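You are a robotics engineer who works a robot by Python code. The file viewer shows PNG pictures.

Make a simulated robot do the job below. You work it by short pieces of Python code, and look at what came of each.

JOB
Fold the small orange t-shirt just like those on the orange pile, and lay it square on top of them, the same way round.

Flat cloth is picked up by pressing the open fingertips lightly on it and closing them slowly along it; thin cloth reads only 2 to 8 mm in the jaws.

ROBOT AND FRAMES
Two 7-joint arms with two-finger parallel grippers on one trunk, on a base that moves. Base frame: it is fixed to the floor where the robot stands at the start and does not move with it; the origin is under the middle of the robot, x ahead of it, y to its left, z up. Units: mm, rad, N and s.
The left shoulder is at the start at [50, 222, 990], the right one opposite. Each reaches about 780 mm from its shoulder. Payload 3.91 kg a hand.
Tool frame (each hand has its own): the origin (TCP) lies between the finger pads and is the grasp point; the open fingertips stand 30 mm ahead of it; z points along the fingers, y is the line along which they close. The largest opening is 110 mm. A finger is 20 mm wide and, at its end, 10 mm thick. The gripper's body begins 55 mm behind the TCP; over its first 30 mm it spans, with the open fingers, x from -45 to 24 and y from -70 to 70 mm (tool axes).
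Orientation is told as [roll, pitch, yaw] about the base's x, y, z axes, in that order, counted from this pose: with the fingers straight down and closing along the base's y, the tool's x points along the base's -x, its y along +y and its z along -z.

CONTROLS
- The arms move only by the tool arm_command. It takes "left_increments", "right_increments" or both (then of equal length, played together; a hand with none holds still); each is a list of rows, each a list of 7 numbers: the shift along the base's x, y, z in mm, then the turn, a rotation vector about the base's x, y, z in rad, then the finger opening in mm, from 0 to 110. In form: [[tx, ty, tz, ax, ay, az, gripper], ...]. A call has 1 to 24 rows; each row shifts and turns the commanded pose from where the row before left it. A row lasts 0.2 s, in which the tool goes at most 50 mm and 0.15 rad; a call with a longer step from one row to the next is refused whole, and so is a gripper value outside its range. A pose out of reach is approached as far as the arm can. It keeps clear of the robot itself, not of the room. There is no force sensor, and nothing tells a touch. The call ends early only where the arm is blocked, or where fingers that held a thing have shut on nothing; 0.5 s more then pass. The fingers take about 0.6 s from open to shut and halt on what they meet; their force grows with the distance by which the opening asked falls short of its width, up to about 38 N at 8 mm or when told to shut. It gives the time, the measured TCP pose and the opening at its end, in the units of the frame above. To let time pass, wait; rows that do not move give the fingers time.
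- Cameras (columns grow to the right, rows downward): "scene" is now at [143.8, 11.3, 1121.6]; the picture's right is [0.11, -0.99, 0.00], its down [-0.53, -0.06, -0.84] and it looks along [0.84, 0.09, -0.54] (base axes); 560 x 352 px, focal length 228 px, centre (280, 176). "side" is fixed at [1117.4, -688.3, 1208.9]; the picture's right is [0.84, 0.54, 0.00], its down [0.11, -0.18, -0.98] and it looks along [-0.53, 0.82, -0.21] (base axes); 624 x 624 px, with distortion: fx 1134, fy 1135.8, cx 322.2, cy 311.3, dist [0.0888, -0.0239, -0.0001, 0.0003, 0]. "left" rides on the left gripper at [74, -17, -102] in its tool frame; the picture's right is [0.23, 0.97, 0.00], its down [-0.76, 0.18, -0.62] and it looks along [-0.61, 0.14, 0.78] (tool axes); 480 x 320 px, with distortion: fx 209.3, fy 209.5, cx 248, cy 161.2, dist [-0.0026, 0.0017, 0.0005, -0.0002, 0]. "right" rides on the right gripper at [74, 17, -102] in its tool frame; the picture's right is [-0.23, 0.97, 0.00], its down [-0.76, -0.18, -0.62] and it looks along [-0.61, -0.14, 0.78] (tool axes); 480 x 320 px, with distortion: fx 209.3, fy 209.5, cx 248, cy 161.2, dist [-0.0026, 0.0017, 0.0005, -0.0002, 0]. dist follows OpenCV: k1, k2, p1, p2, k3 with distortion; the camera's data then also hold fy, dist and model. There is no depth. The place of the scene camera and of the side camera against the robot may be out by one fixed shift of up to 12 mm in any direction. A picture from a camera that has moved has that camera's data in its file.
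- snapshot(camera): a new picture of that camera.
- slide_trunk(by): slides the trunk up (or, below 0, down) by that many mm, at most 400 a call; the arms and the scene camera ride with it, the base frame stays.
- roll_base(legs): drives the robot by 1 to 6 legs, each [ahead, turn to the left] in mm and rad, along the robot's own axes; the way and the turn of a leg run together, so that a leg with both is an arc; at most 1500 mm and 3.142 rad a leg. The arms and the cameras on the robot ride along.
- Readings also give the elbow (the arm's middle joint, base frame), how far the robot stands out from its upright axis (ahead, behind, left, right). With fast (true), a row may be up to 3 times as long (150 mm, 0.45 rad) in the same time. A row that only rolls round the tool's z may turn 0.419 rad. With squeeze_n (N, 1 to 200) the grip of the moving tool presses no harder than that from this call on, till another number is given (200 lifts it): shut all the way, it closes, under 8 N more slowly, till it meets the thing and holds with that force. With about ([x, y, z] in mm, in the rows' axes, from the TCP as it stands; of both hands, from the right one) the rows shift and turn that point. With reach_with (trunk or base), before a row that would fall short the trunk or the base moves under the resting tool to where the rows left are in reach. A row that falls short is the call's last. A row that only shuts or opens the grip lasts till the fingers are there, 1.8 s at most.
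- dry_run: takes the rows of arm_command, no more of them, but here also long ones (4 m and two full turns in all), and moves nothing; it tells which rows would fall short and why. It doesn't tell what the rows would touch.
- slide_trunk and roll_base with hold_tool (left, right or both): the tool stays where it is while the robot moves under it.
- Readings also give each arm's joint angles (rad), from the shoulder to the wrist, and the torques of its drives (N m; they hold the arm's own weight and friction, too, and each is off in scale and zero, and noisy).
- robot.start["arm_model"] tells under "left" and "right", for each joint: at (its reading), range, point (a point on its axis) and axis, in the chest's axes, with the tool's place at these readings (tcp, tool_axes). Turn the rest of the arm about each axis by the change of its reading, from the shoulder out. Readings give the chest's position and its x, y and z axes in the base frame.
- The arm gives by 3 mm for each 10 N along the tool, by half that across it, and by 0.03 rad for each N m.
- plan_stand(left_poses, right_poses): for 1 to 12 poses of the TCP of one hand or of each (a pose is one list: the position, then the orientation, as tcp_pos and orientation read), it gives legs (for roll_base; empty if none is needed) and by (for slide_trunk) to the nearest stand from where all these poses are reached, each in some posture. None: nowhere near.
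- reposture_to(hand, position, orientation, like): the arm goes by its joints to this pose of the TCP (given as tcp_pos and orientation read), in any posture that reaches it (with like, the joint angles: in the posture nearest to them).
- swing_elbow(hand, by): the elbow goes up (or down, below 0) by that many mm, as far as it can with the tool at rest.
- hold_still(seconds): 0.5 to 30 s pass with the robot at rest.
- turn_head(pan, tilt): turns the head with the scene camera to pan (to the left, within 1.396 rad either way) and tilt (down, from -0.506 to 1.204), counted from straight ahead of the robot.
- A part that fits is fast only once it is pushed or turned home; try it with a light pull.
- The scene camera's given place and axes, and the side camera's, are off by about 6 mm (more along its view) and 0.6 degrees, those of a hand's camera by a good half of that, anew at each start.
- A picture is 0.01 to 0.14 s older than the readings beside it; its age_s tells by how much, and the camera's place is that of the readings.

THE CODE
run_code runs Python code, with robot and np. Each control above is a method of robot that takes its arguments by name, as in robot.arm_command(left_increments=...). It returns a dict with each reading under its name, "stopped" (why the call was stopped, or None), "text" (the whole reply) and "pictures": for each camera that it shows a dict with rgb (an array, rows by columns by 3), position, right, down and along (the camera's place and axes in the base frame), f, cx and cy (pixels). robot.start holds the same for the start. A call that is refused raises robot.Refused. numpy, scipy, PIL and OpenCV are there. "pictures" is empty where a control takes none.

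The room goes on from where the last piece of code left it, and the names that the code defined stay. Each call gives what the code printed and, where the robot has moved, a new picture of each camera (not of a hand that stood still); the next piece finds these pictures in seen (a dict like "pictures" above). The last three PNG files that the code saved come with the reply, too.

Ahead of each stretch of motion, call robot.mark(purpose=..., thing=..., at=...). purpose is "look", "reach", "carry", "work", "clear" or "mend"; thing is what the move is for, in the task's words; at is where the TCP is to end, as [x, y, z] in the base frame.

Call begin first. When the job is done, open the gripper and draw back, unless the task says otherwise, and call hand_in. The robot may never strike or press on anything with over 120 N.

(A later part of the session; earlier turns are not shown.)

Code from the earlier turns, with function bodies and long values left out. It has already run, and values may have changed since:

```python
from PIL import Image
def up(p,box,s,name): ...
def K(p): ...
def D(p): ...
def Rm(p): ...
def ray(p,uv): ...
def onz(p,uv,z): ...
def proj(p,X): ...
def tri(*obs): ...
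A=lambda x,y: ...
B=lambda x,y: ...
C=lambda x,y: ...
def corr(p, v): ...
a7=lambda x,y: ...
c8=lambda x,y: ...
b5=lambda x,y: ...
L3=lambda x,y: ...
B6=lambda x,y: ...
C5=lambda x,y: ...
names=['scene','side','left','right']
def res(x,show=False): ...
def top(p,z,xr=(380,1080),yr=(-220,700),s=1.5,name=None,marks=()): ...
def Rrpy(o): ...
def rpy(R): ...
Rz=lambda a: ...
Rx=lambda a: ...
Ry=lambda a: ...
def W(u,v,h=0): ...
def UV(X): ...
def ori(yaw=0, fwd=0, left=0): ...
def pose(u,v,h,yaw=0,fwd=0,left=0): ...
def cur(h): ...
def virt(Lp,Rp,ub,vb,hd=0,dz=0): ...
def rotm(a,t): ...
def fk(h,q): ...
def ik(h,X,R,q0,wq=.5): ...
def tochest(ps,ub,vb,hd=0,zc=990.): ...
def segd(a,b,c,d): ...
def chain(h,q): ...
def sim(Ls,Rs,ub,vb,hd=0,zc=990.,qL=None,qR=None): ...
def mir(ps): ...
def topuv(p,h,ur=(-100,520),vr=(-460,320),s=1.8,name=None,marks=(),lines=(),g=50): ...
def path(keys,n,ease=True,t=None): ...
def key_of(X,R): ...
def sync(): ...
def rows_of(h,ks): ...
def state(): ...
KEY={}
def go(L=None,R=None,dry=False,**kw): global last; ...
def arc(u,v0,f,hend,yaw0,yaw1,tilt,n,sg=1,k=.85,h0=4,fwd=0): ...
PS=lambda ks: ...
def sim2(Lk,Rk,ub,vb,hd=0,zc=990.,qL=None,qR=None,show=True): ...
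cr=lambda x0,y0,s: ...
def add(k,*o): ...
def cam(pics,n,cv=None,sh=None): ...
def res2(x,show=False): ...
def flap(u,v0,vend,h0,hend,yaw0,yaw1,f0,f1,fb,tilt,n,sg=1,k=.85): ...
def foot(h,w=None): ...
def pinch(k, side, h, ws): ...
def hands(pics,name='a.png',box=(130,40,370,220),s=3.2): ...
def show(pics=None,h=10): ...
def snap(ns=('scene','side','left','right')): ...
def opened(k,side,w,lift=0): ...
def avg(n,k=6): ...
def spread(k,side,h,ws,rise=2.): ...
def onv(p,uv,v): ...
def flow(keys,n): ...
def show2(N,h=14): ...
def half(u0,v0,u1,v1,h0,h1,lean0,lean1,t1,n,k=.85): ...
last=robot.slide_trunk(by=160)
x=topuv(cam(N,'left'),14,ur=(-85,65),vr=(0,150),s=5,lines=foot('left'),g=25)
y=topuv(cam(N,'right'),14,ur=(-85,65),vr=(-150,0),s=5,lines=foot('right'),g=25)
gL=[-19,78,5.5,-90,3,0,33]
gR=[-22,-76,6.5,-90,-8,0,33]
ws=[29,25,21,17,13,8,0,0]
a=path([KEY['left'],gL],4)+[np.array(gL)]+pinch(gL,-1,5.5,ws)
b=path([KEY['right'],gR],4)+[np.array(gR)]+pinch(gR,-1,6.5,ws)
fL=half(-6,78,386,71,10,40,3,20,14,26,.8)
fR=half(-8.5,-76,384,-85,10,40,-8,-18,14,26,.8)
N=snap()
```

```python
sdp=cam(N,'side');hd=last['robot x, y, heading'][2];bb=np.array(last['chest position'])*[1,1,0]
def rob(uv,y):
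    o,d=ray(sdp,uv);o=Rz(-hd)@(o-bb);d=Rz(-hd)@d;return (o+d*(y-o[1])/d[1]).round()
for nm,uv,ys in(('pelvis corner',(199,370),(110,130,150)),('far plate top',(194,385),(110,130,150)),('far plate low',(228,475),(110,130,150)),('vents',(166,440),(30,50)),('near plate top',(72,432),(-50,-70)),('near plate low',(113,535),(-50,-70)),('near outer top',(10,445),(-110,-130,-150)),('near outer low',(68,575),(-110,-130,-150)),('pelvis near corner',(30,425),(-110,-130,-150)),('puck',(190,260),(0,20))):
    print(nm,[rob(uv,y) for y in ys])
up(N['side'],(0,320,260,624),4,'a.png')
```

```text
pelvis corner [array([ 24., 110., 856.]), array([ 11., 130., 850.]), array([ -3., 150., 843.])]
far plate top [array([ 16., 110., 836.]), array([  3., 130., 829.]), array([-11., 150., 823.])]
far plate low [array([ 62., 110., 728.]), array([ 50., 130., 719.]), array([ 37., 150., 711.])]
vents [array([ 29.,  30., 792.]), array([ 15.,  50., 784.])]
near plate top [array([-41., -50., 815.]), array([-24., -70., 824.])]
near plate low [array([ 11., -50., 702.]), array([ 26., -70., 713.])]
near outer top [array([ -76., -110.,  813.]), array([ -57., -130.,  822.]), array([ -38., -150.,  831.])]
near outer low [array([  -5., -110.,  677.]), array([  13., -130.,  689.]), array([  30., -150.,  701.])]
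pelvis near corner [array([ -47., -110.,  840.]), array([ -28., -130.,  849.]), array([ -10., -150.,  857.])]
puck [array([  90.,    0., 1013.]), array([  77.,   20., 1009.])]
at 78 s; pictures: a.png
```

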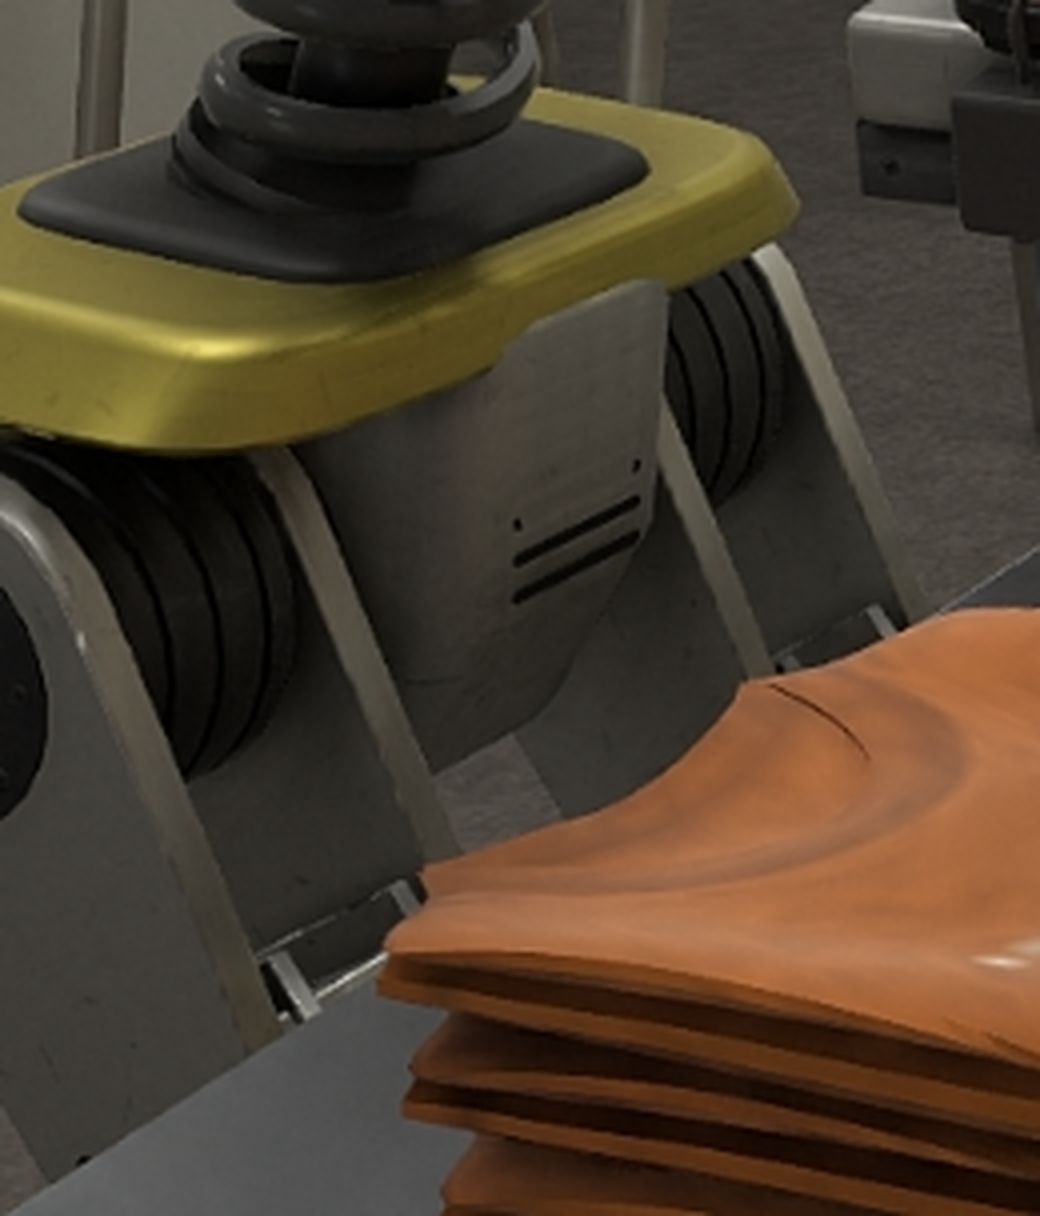

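```python
def arcs(u0,v0,u1,v1,l0,l1,ph):
    r=(u1-u0)/2;e=(1-np.cos(ph))/2;s=ph/np.pi
    return np.array([u0+2*r*e,v0+(v1-v0)*e,10+30*s+.8*r*np.sin(ph),-90,l0+(l1-l0)*s,-22*np.sin(ph)**2*min(1,2*s)-4*e,0])
AL=lambda ph:arcs(-6,78,386,71,3,20,ph);AR=lambda ph:arcs(-8.5,-76,384,-85,-8,-18,ph)
ease=lambda a,b,n:[a+(b-a)*(s-.55*np.sin(2*np.pi*s)/(2*np.pi)) for s in np.arange(1,n+1)/n]
p1=ease(.26,np.pi/2-.115,10);p2=ease(np.pi/2+.115,np.pi,13)
a1=[AL(p) for p in p1];b1=[AR(p) for p in p1];a2=[AL(p) for p in p2];b2=[AR(p) for p in p2]
sh=lambda ks:[k-[45,0,0,0,0,0,0] for k in ks]
go(a1+sh(a2),b1+sh(b2),dry=True)
print(np.array(a1+a2).round()[:,[0,2,5]].tolist())
```

```text
max step [(np.float64(35.7), np.float64(0.076)), (np.float64(35.8), np.float64(0.074))] every row is in reach
[[4.0, 62.0, -1.0], [9.0, 75.0, -1.0], [20.0, 93.0, -2.0], [37.0, 115.0, -4.0], [62.0, 137.0, -8.0], [91.0, 155.0, -12.0], [118.0, 167.0, -16.0], [141.0, 174.0, -19.0], [156.0, 178.0, -21.0], [168.0, 180.0, -22.0], [223.0, 181.0, -24.0], [235.0, 180.0, -23.0], [252.0, 177.0, -22.0], [274.0, 171.0, -21.0], [299.0, 161.0, -18.0], [325.0, 146.0, -15.0], [347.0, 128.0, -11.0], [364.0, 107.0, -8.0], [376.0, 87.0, -6.0], [382.0, 71.0, -5.0], [385.0, 57.0, -4.0], [386.0, 48.0, -4.0], [386.0, 40.0, -4.0]]
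at 81 s; pictures: scene, side
```

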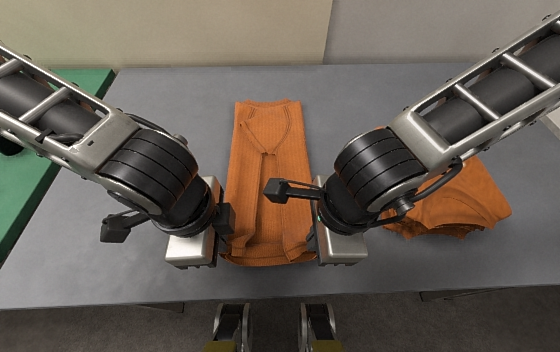

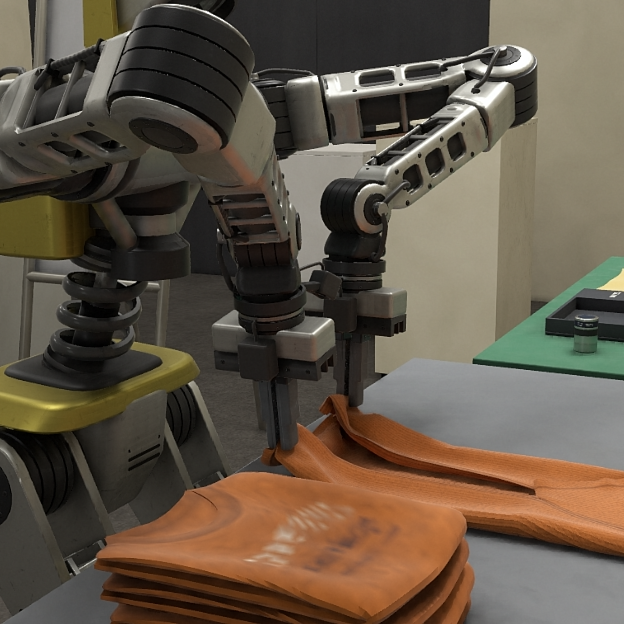

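```python
def arcs(u0,v0,u1,v1,l0,l1,ph):
    r=(u1-u0)/2;e=(1-np.cos(ph))/2;s=ph/np.pi
    return np.array([u0+2*r*e,v0+(v1-v0)*e,10+30*s+.8*r*np.sin(ph),-90,l0+(l1-l0)*s,-11*np.sin(ph)**2*min(1,2*s)-5*e,0])
a1=[AL(p) for p in p1];b1=[AR(p) for p in p1];a2=[AL(p) for p in p2];b2=[AR(p) for p in p2]
go(a1,b1)
last=robot.roll_base(legs=[[45,0]]);sync();print(last['stopped'],UV(last['chest position']),last['robot x, y, heading']);state()
M=snap(('side',));up(M['side'],(300,200,624,624),2.4,'d.png')
if last['left_width']>2 and last['right_width']>2:
    go(a2,b2,dry=True);go(a2,b2)
N=snap();hands(N,box=(60,0,420,240),s=2.1);topuv(cam(N,'scene'),18,ur=(100,480),vr=(-200,200),s=2.5,g=25,name='c.png');
```

```text
t 83.5 stopped None
left key [167.3  75.5 180.7 -90.   11.  -12.5] w 3.8 err [-0.2  0.7  1. ] q [1.88, 0.604, -1.854, 1.728, 2.091, -1.361, -0.492] tq [12.8, -0.52, 5.94, -1.3, 0.16, 0.08, 0.04] elb [ 69. 364. 427.]
right key [165.6 -80.1 180.5 -89.9 -12.7 -12.1] w 3.5 err [ 0.3 -0.1  0.6] q [1.92, 0.515, -1.918, 1.676, -0.979, 1.302, -0.578] tq [10.59, 0.51, 7.98, -1.08, 0.09, -0.28, -0.11] elb [  51. -364.  440.]
None [-195.70752023   -1.82661602  354.3       ] [302.7, 251.9, 0.089]
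left key [211.6  73.6 179.7 -90.   11.  -12.5] w 3.8 err [0. 0. 0.] q [1.88, 0.604, -1.855, 1.73, 2.089, -1.36, -0.49] tq [13.15, -0.22, 5.89, -1.48, 0.31, -0.06, -0.04] elb [113. 362. 427.]
right key [209.5 -81.5 180.7 -89.9 -12.7 -12.4] w 3.5 err [0. 0. 0.] q [1.92, 0.515, -1.916, 1.672, -0.974, 1.306, -0.578] tq [10.08, 0.37, 8.25, -1.4, 0.35, -0.03, -0.21] elb [  95. -365.  440.]
max step [(np.float64(28.7), np.float64(0.032)), (np.float64(28.7), np.float64(0.029))] every row is in reach
t 88.7 stopped None
left key [385.6  71.1  40.6 -89.9  19.9  -5.2] w 3.8 err [-0.3 -0.   0.6] q [1.459, 0.278, -1.791, 0.775, 2.04, -1.232, -1.127] tq [17.3, 0.0, 4.06, -0.31, 0.22, 0.09, 0.04] elb [154. 270. 317.]
right key [383.7 -85.6  40.  -89.9 -18.1  -5.1] w 3.5 err [-0.1 -0.6 -0. ] q [1.471, 0.12, -1.873, 0.604, -1.026, 1.272, -1.218] tq [13.62, 0.62, 4.61, -0.72, 0.18, -0.12, -0.14] elb [ 140. -253.  318.]
at 89 s; pictures: scene, right, left, side, d.png, a.png, c.png
```

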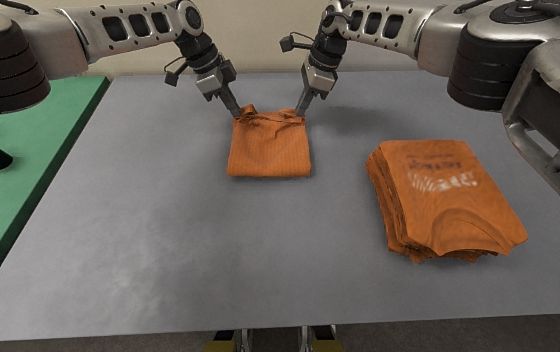

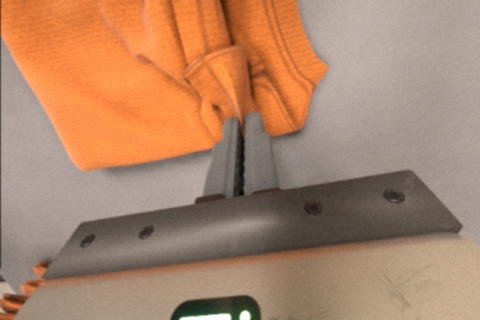

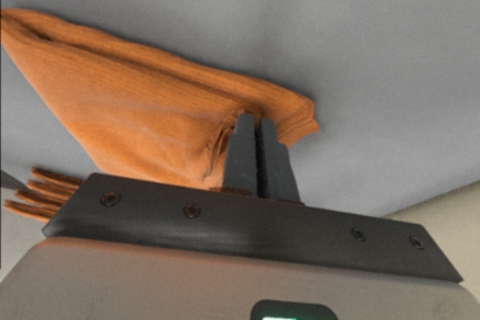

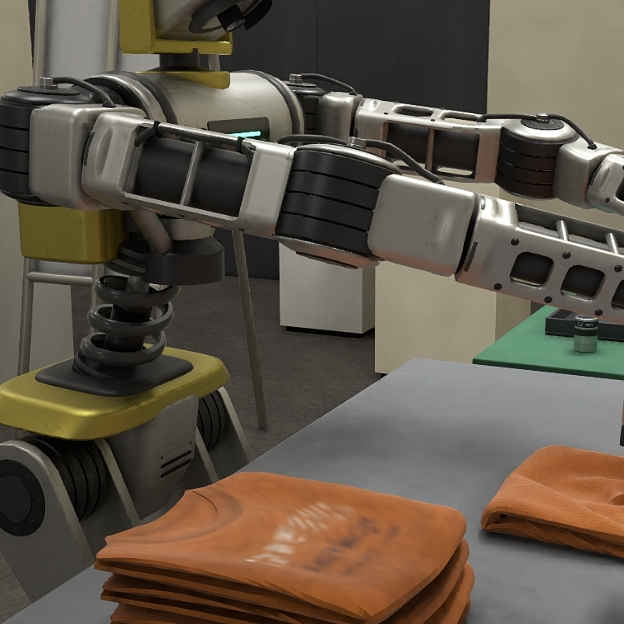

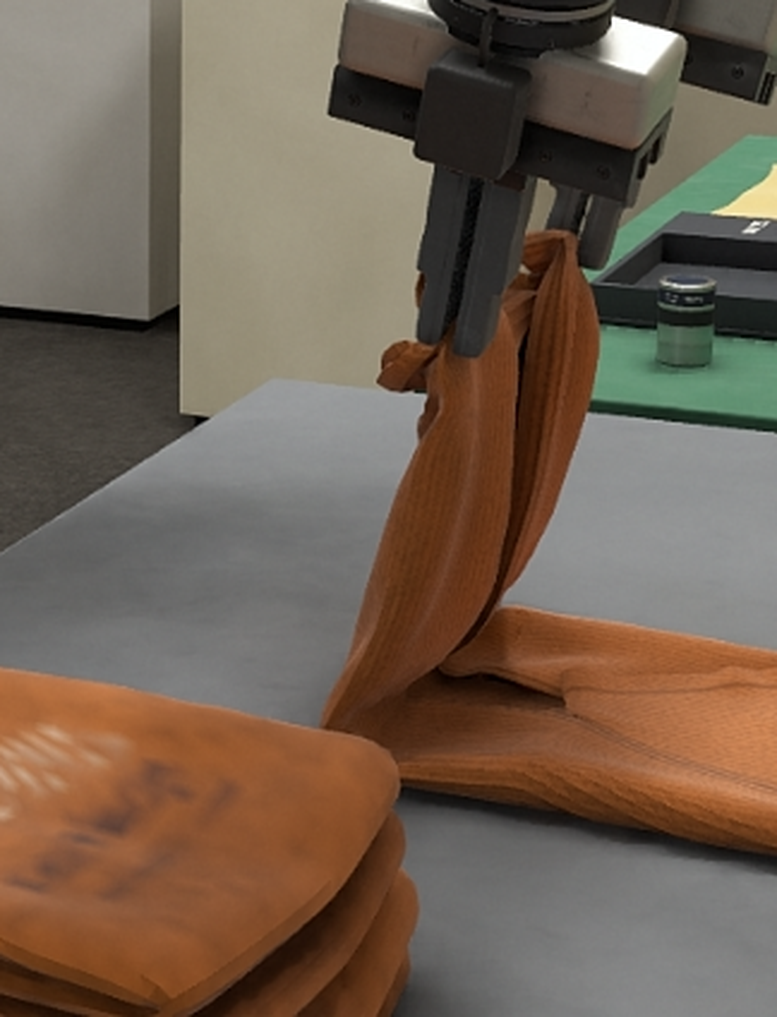

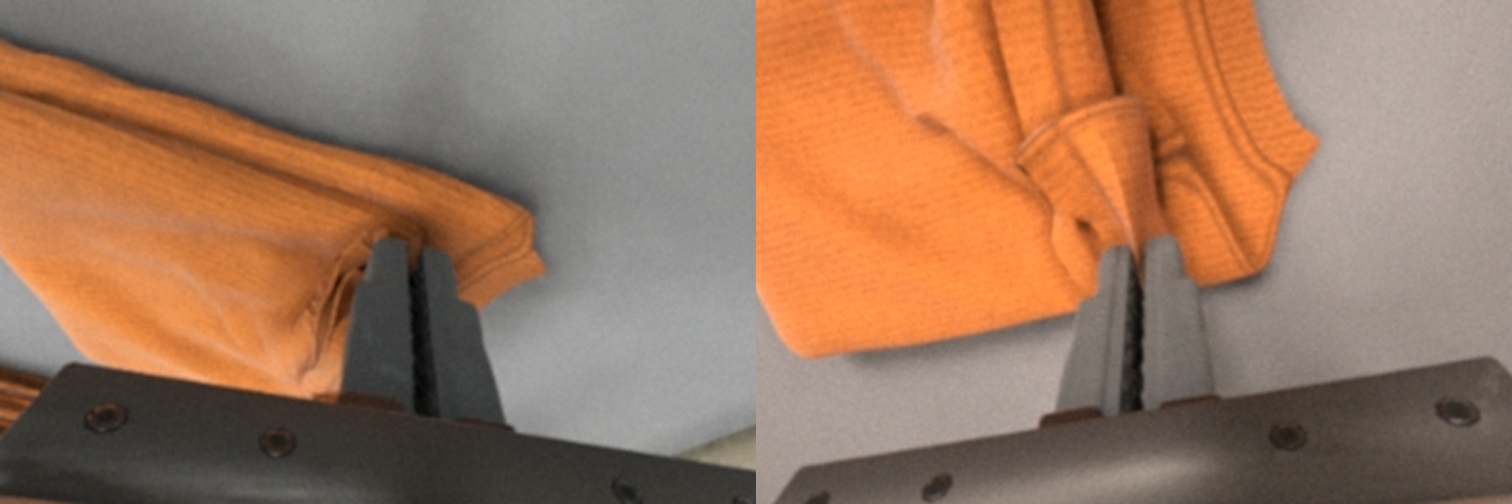

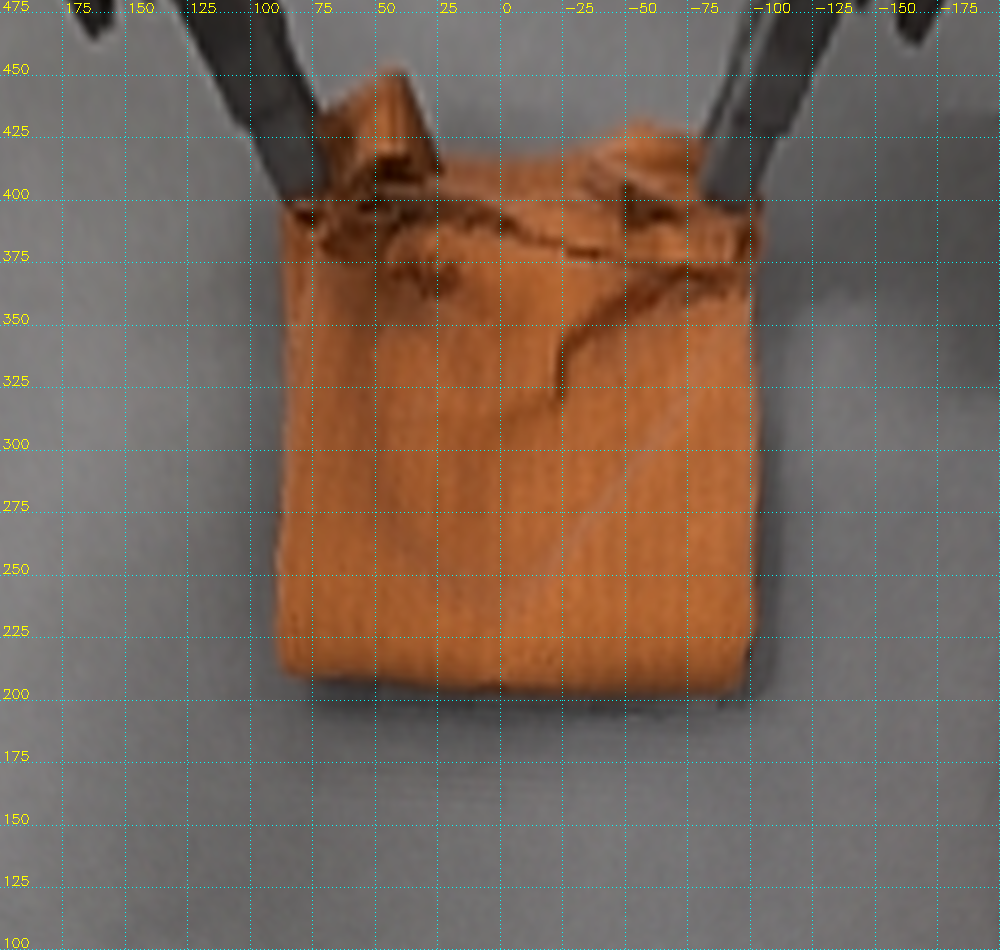

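```python
kl=np.array([394,71,34,-90,20,-4,0.]);kr=np.array([395,-86,34,-90,-18,-2,0.])
a=path([KEY['left'],kl],3);b=path([KEY['right'],kr],3)
for w in(10,16):a.append(opened(kl,-1,w));b.append(opened(kr,-1,w))
a+=flow([a[-1],[412,71,28,-90,20,3,16],[438,71,27,-90,20,10,16],[425,70,80,-90,18,10,14]],9)
b+=flow([b[-1],[412,-86,28,-90,-18,4,16],[438,-86,27,-90,-18,11,16],[425,-84,80,-90,-16,11,14]],9)
go(a,b,dry=True)
robot.mark(purpose="clear",thing="the t-shirt's hem",at=list(pose(*a[-1][:6])[0]))
go(a,b)
N={n:avg(n,4) for n in names};hands(N,box=(0,0,360,240),s=2.1);topuv(cam(N,'scene'),22,ur=(150,480),vr=(-150,150),s=3.2,g=25,name='c.png')
x=topuv(cam(N,'left'),22,ur=(250,480),vr=(-125,125),s=3,g=25);y=topuv(cam(N,'right'),22,ur=(250,480),vr=(-125,125),s=3,g=25);Image.fromarray(np.hstack([x,y])).save('b.png')
```

```text
max step [(np.float64(21.1), np.float64(0.07)), (np.float64(20.5), np.float64(0.066))] every row is in reach
t 91.8 stopped None
left key [424.8  69.8  80.  -89.9  17.7  10. ] w 15.7 err [-0.2 -0.4  0. ] q [1.58, 0.339, -1.874, 0.969, 1.923, -1.012, -1.023] tq [17.47, 0.3, 5.13, -1.23, 0.12, 0.18, -0.04] elb [152. 289. 352.]
right key [425.2 -84.1  79.8 -90.2 -16.3  11. ] w 13.3 err [ 0.2 -0.2 -0.2] q [1.599, 0.209, -1.948, 0.857, -1.138, 1.005, -1.093] tq [13.44, 0.51, 6.71, -1.26, 0.05, -0.36, -0.21] elb [ 139. -280.  356.]
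at 92 s; pictures: scene, right, left, side, a.png, c.png, b.png
```

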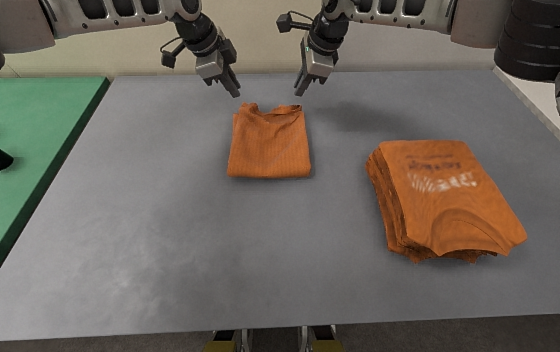

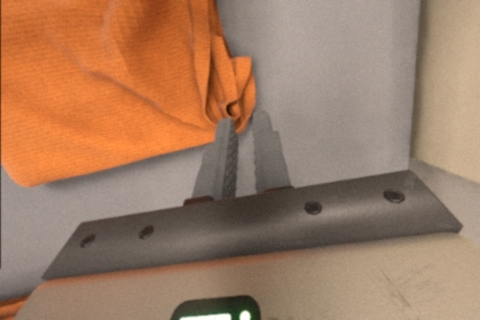

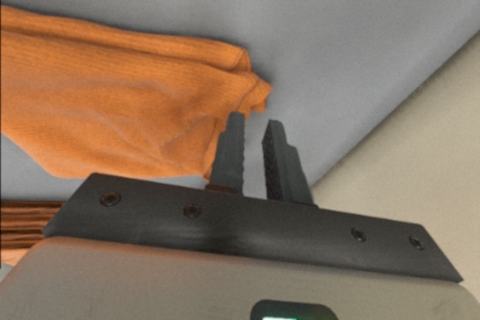

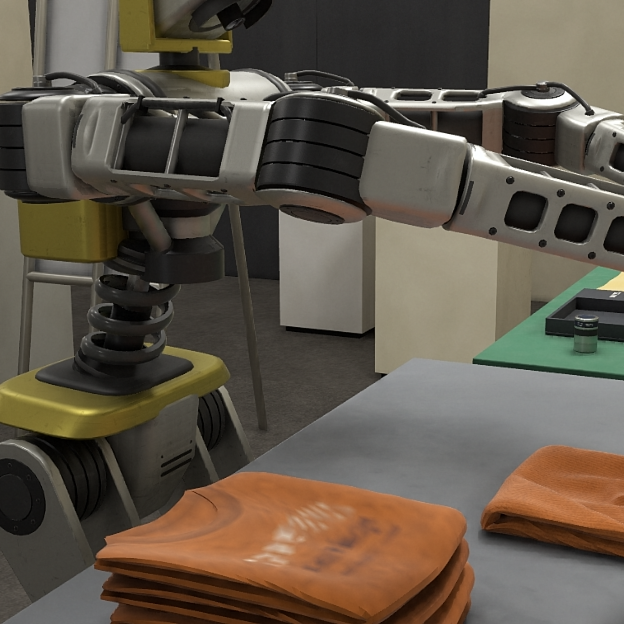

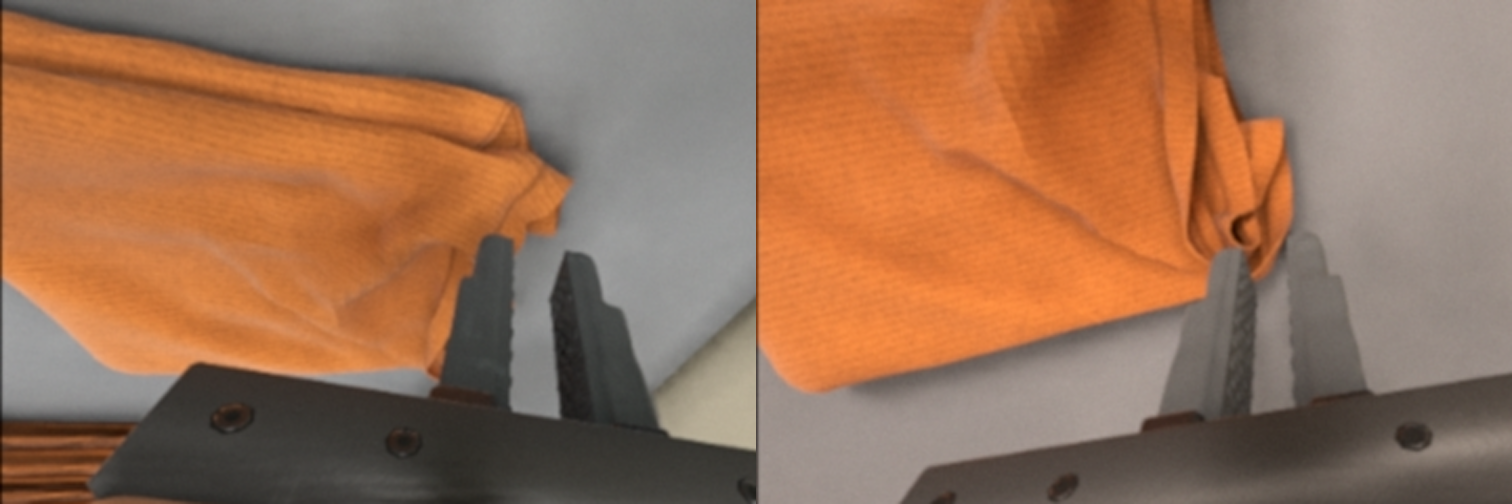

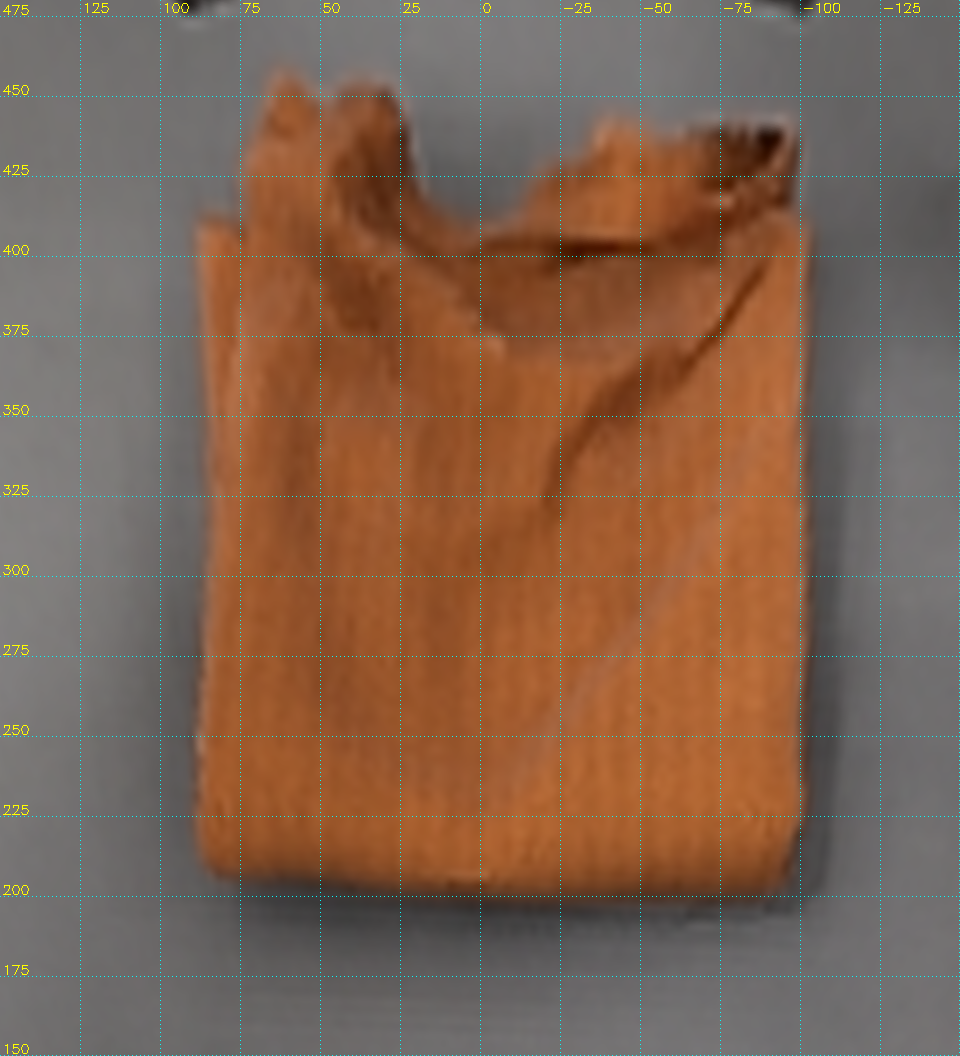

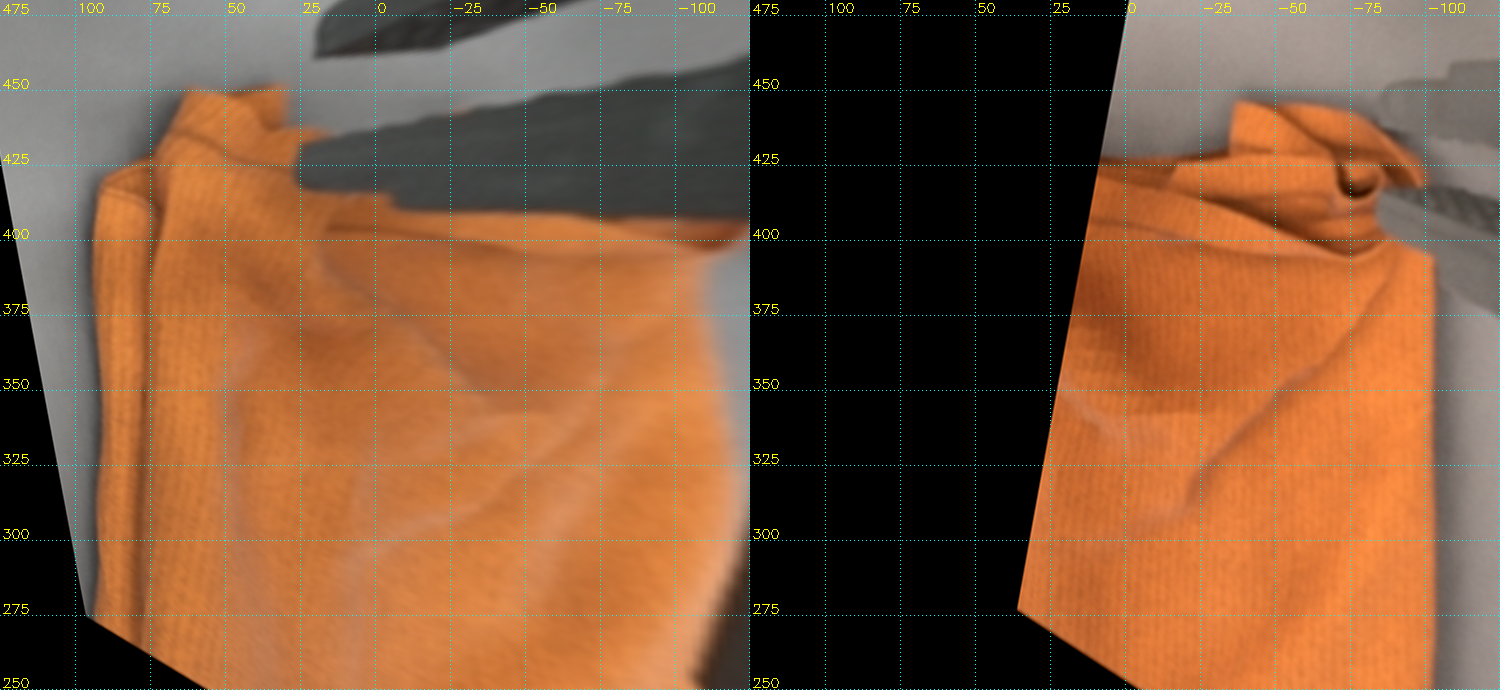

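```python
up(N['scene'],(215,90,325,190),10,'a.png');up(N['right'],(140,0,290,170),6.5,'b.png');up(N['left'],(140,30,300,190),6.5,'c.png')
```

```text
at 92 s; pictures: a.png, b.png, c.png
```

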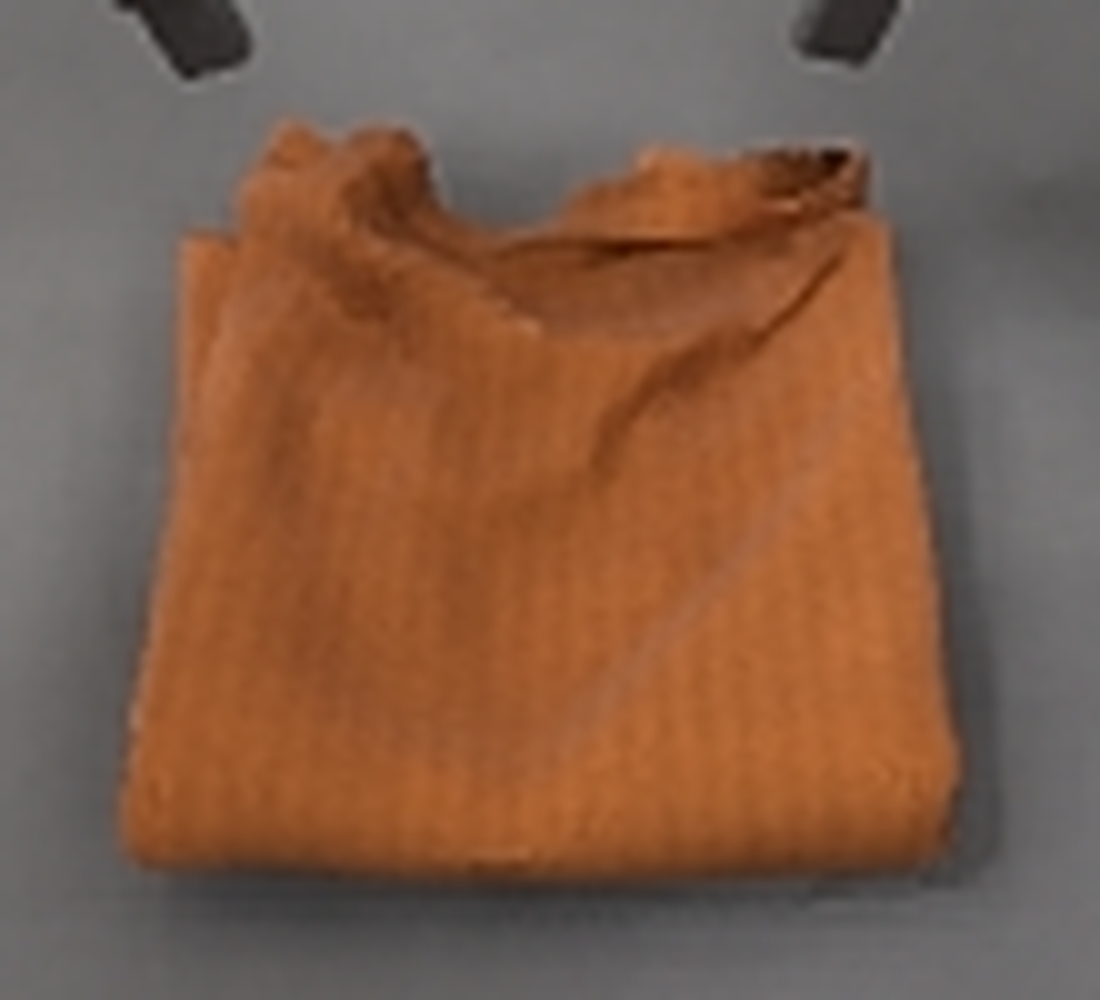

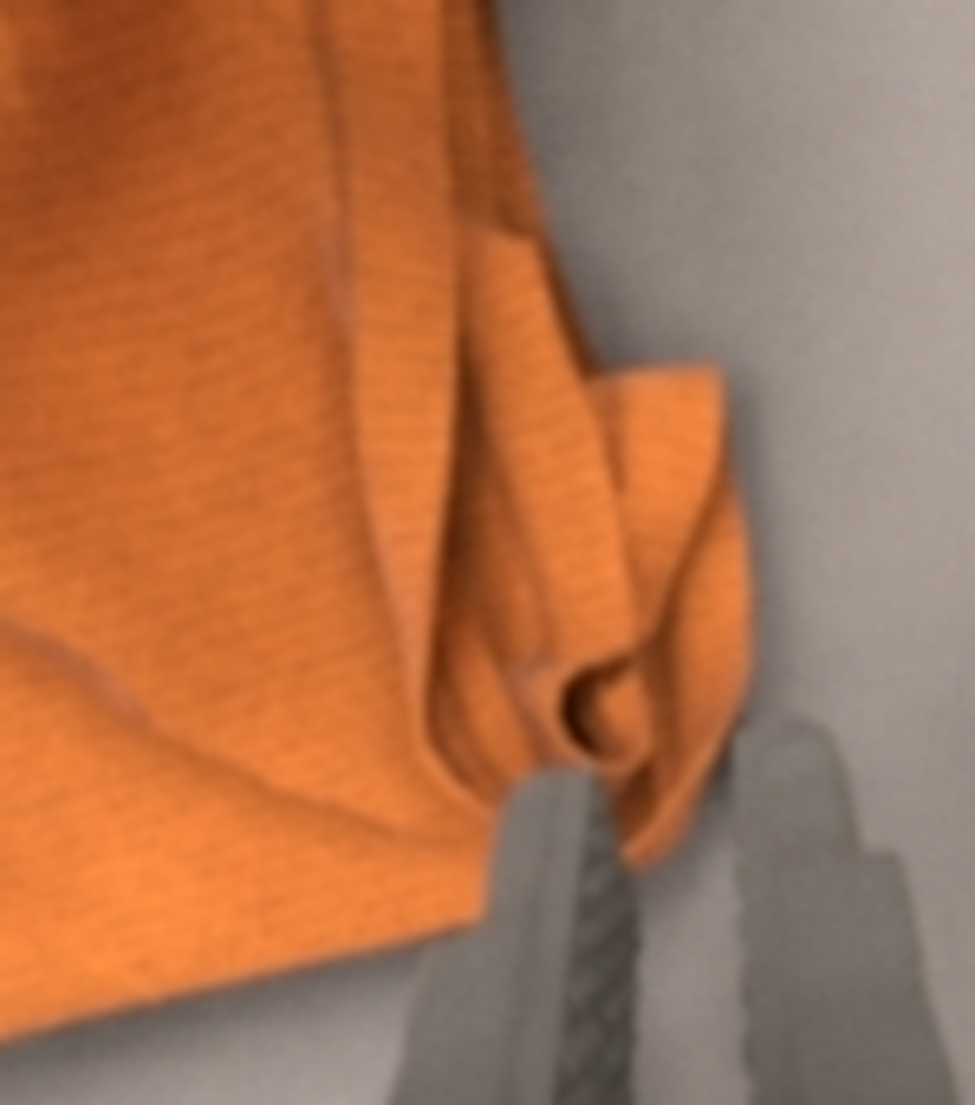

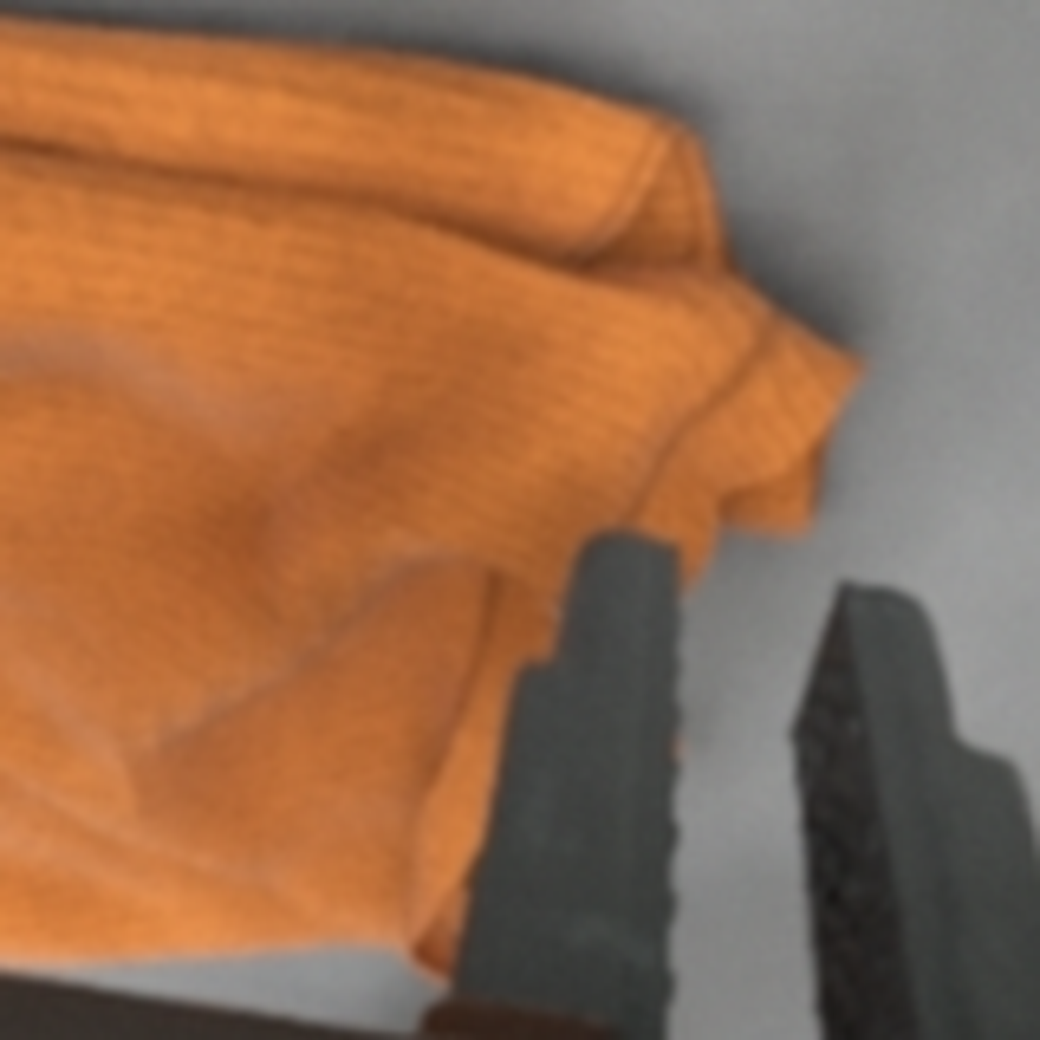

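```python
def spread2(p,ws,gap0=3.,gap1=4.):
    # anchor = the tool's -y finger; the +y finger rides gap mm higher
    p=np.array(p,float);y=np.radians(p[3]);d=np.array([-np.sin(y),np.cos(y)]);out=[];h0=p[2]-gap0/2
    for i,w in enumerate(ws):
        g=gap0+(gap1-gap0)*i/(len(ws)-1);q=p.copy();q[:2]+=d*(w-p[6])/2;q[2]=h0+g/2;q[5]=np.degrees(np.arcsin(g/(w+10)));q[6]=w;out.append(q)
    return out
pL=[382,28,14,-55,18,8,12];pR=[366,-74,13.5,-90,-14,8,12]
a=flow([KEY['left'],[385,32,58,-60,18,8,12],pL],9)+spread2(pL,np.linspace(20,84,8))
b=flow([KEY['right'],[369,-75,58,-90,-14,8,12],pR],9)+spread2(pR,np.linspace(20,84,8))
a+=flow([a[-1],a[-1]+[-4,0,50,0,0,2,-6]],4);b+=flow([b[-1],b[-1]+[-4,0,50,0,0,2,-6]],4)
go(a,b,dry=True)
robot.mark(purpose="work",thing="smooth the t-shirt's hem onto the shoulders",at=list(pose(*a[-5][:6])[0]))
go(a,b)
N={n:avg(n,4) for n in names};hands(N,box=(0,0,360,240),s=2.1);topuv(cam(N,'scene'),22,ur=(150,480),vr=(-150,150),s=3.2,g=25,name='c.png')
x=topuv(cam(N,'left'),22,ur=(250,480),vr=(-125,125),s=3,g=25);y=topuv(cam(N,'right'),22,ur=(250,480),vr=(-125,125),s=3,g=25);Image.fromarray(np.hstack([x,y])).save('b.png')
```

```text
max step [(np.float64(19.8), np.float64(0.127)), (np.float64(18.4), np.float64(0.039))] every row is in reach
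t 96.6 stopped None
left key [407.7  49.   64.9 -54.9  17.9   4.4] w 78.0 err [0.2 0.4 0.5] q [1.641, 0.305, -2.007, 1.138, 1.782, -0.906, -0.141] tq [16.28, -0.5, 5.2, -1.7, -0.04, 0.26, 0.0] elb [154. 279. 366.]
right key [398.1 -73.8  64.1 -90.1 -14.1   4.4] w 78.0 err [0.  0.2 0.1] q [1.576, 0.173, -1.939, 0.846, -1.138, 1.105, -1.044] tq [12.76, -0.61, 6.25, -1.32, 0.04, -0.3, -0.2] elb [ 141. -269.  349.]
at 97 s; pictures: scene, right, left, side, a.png, c.png, b.png
```

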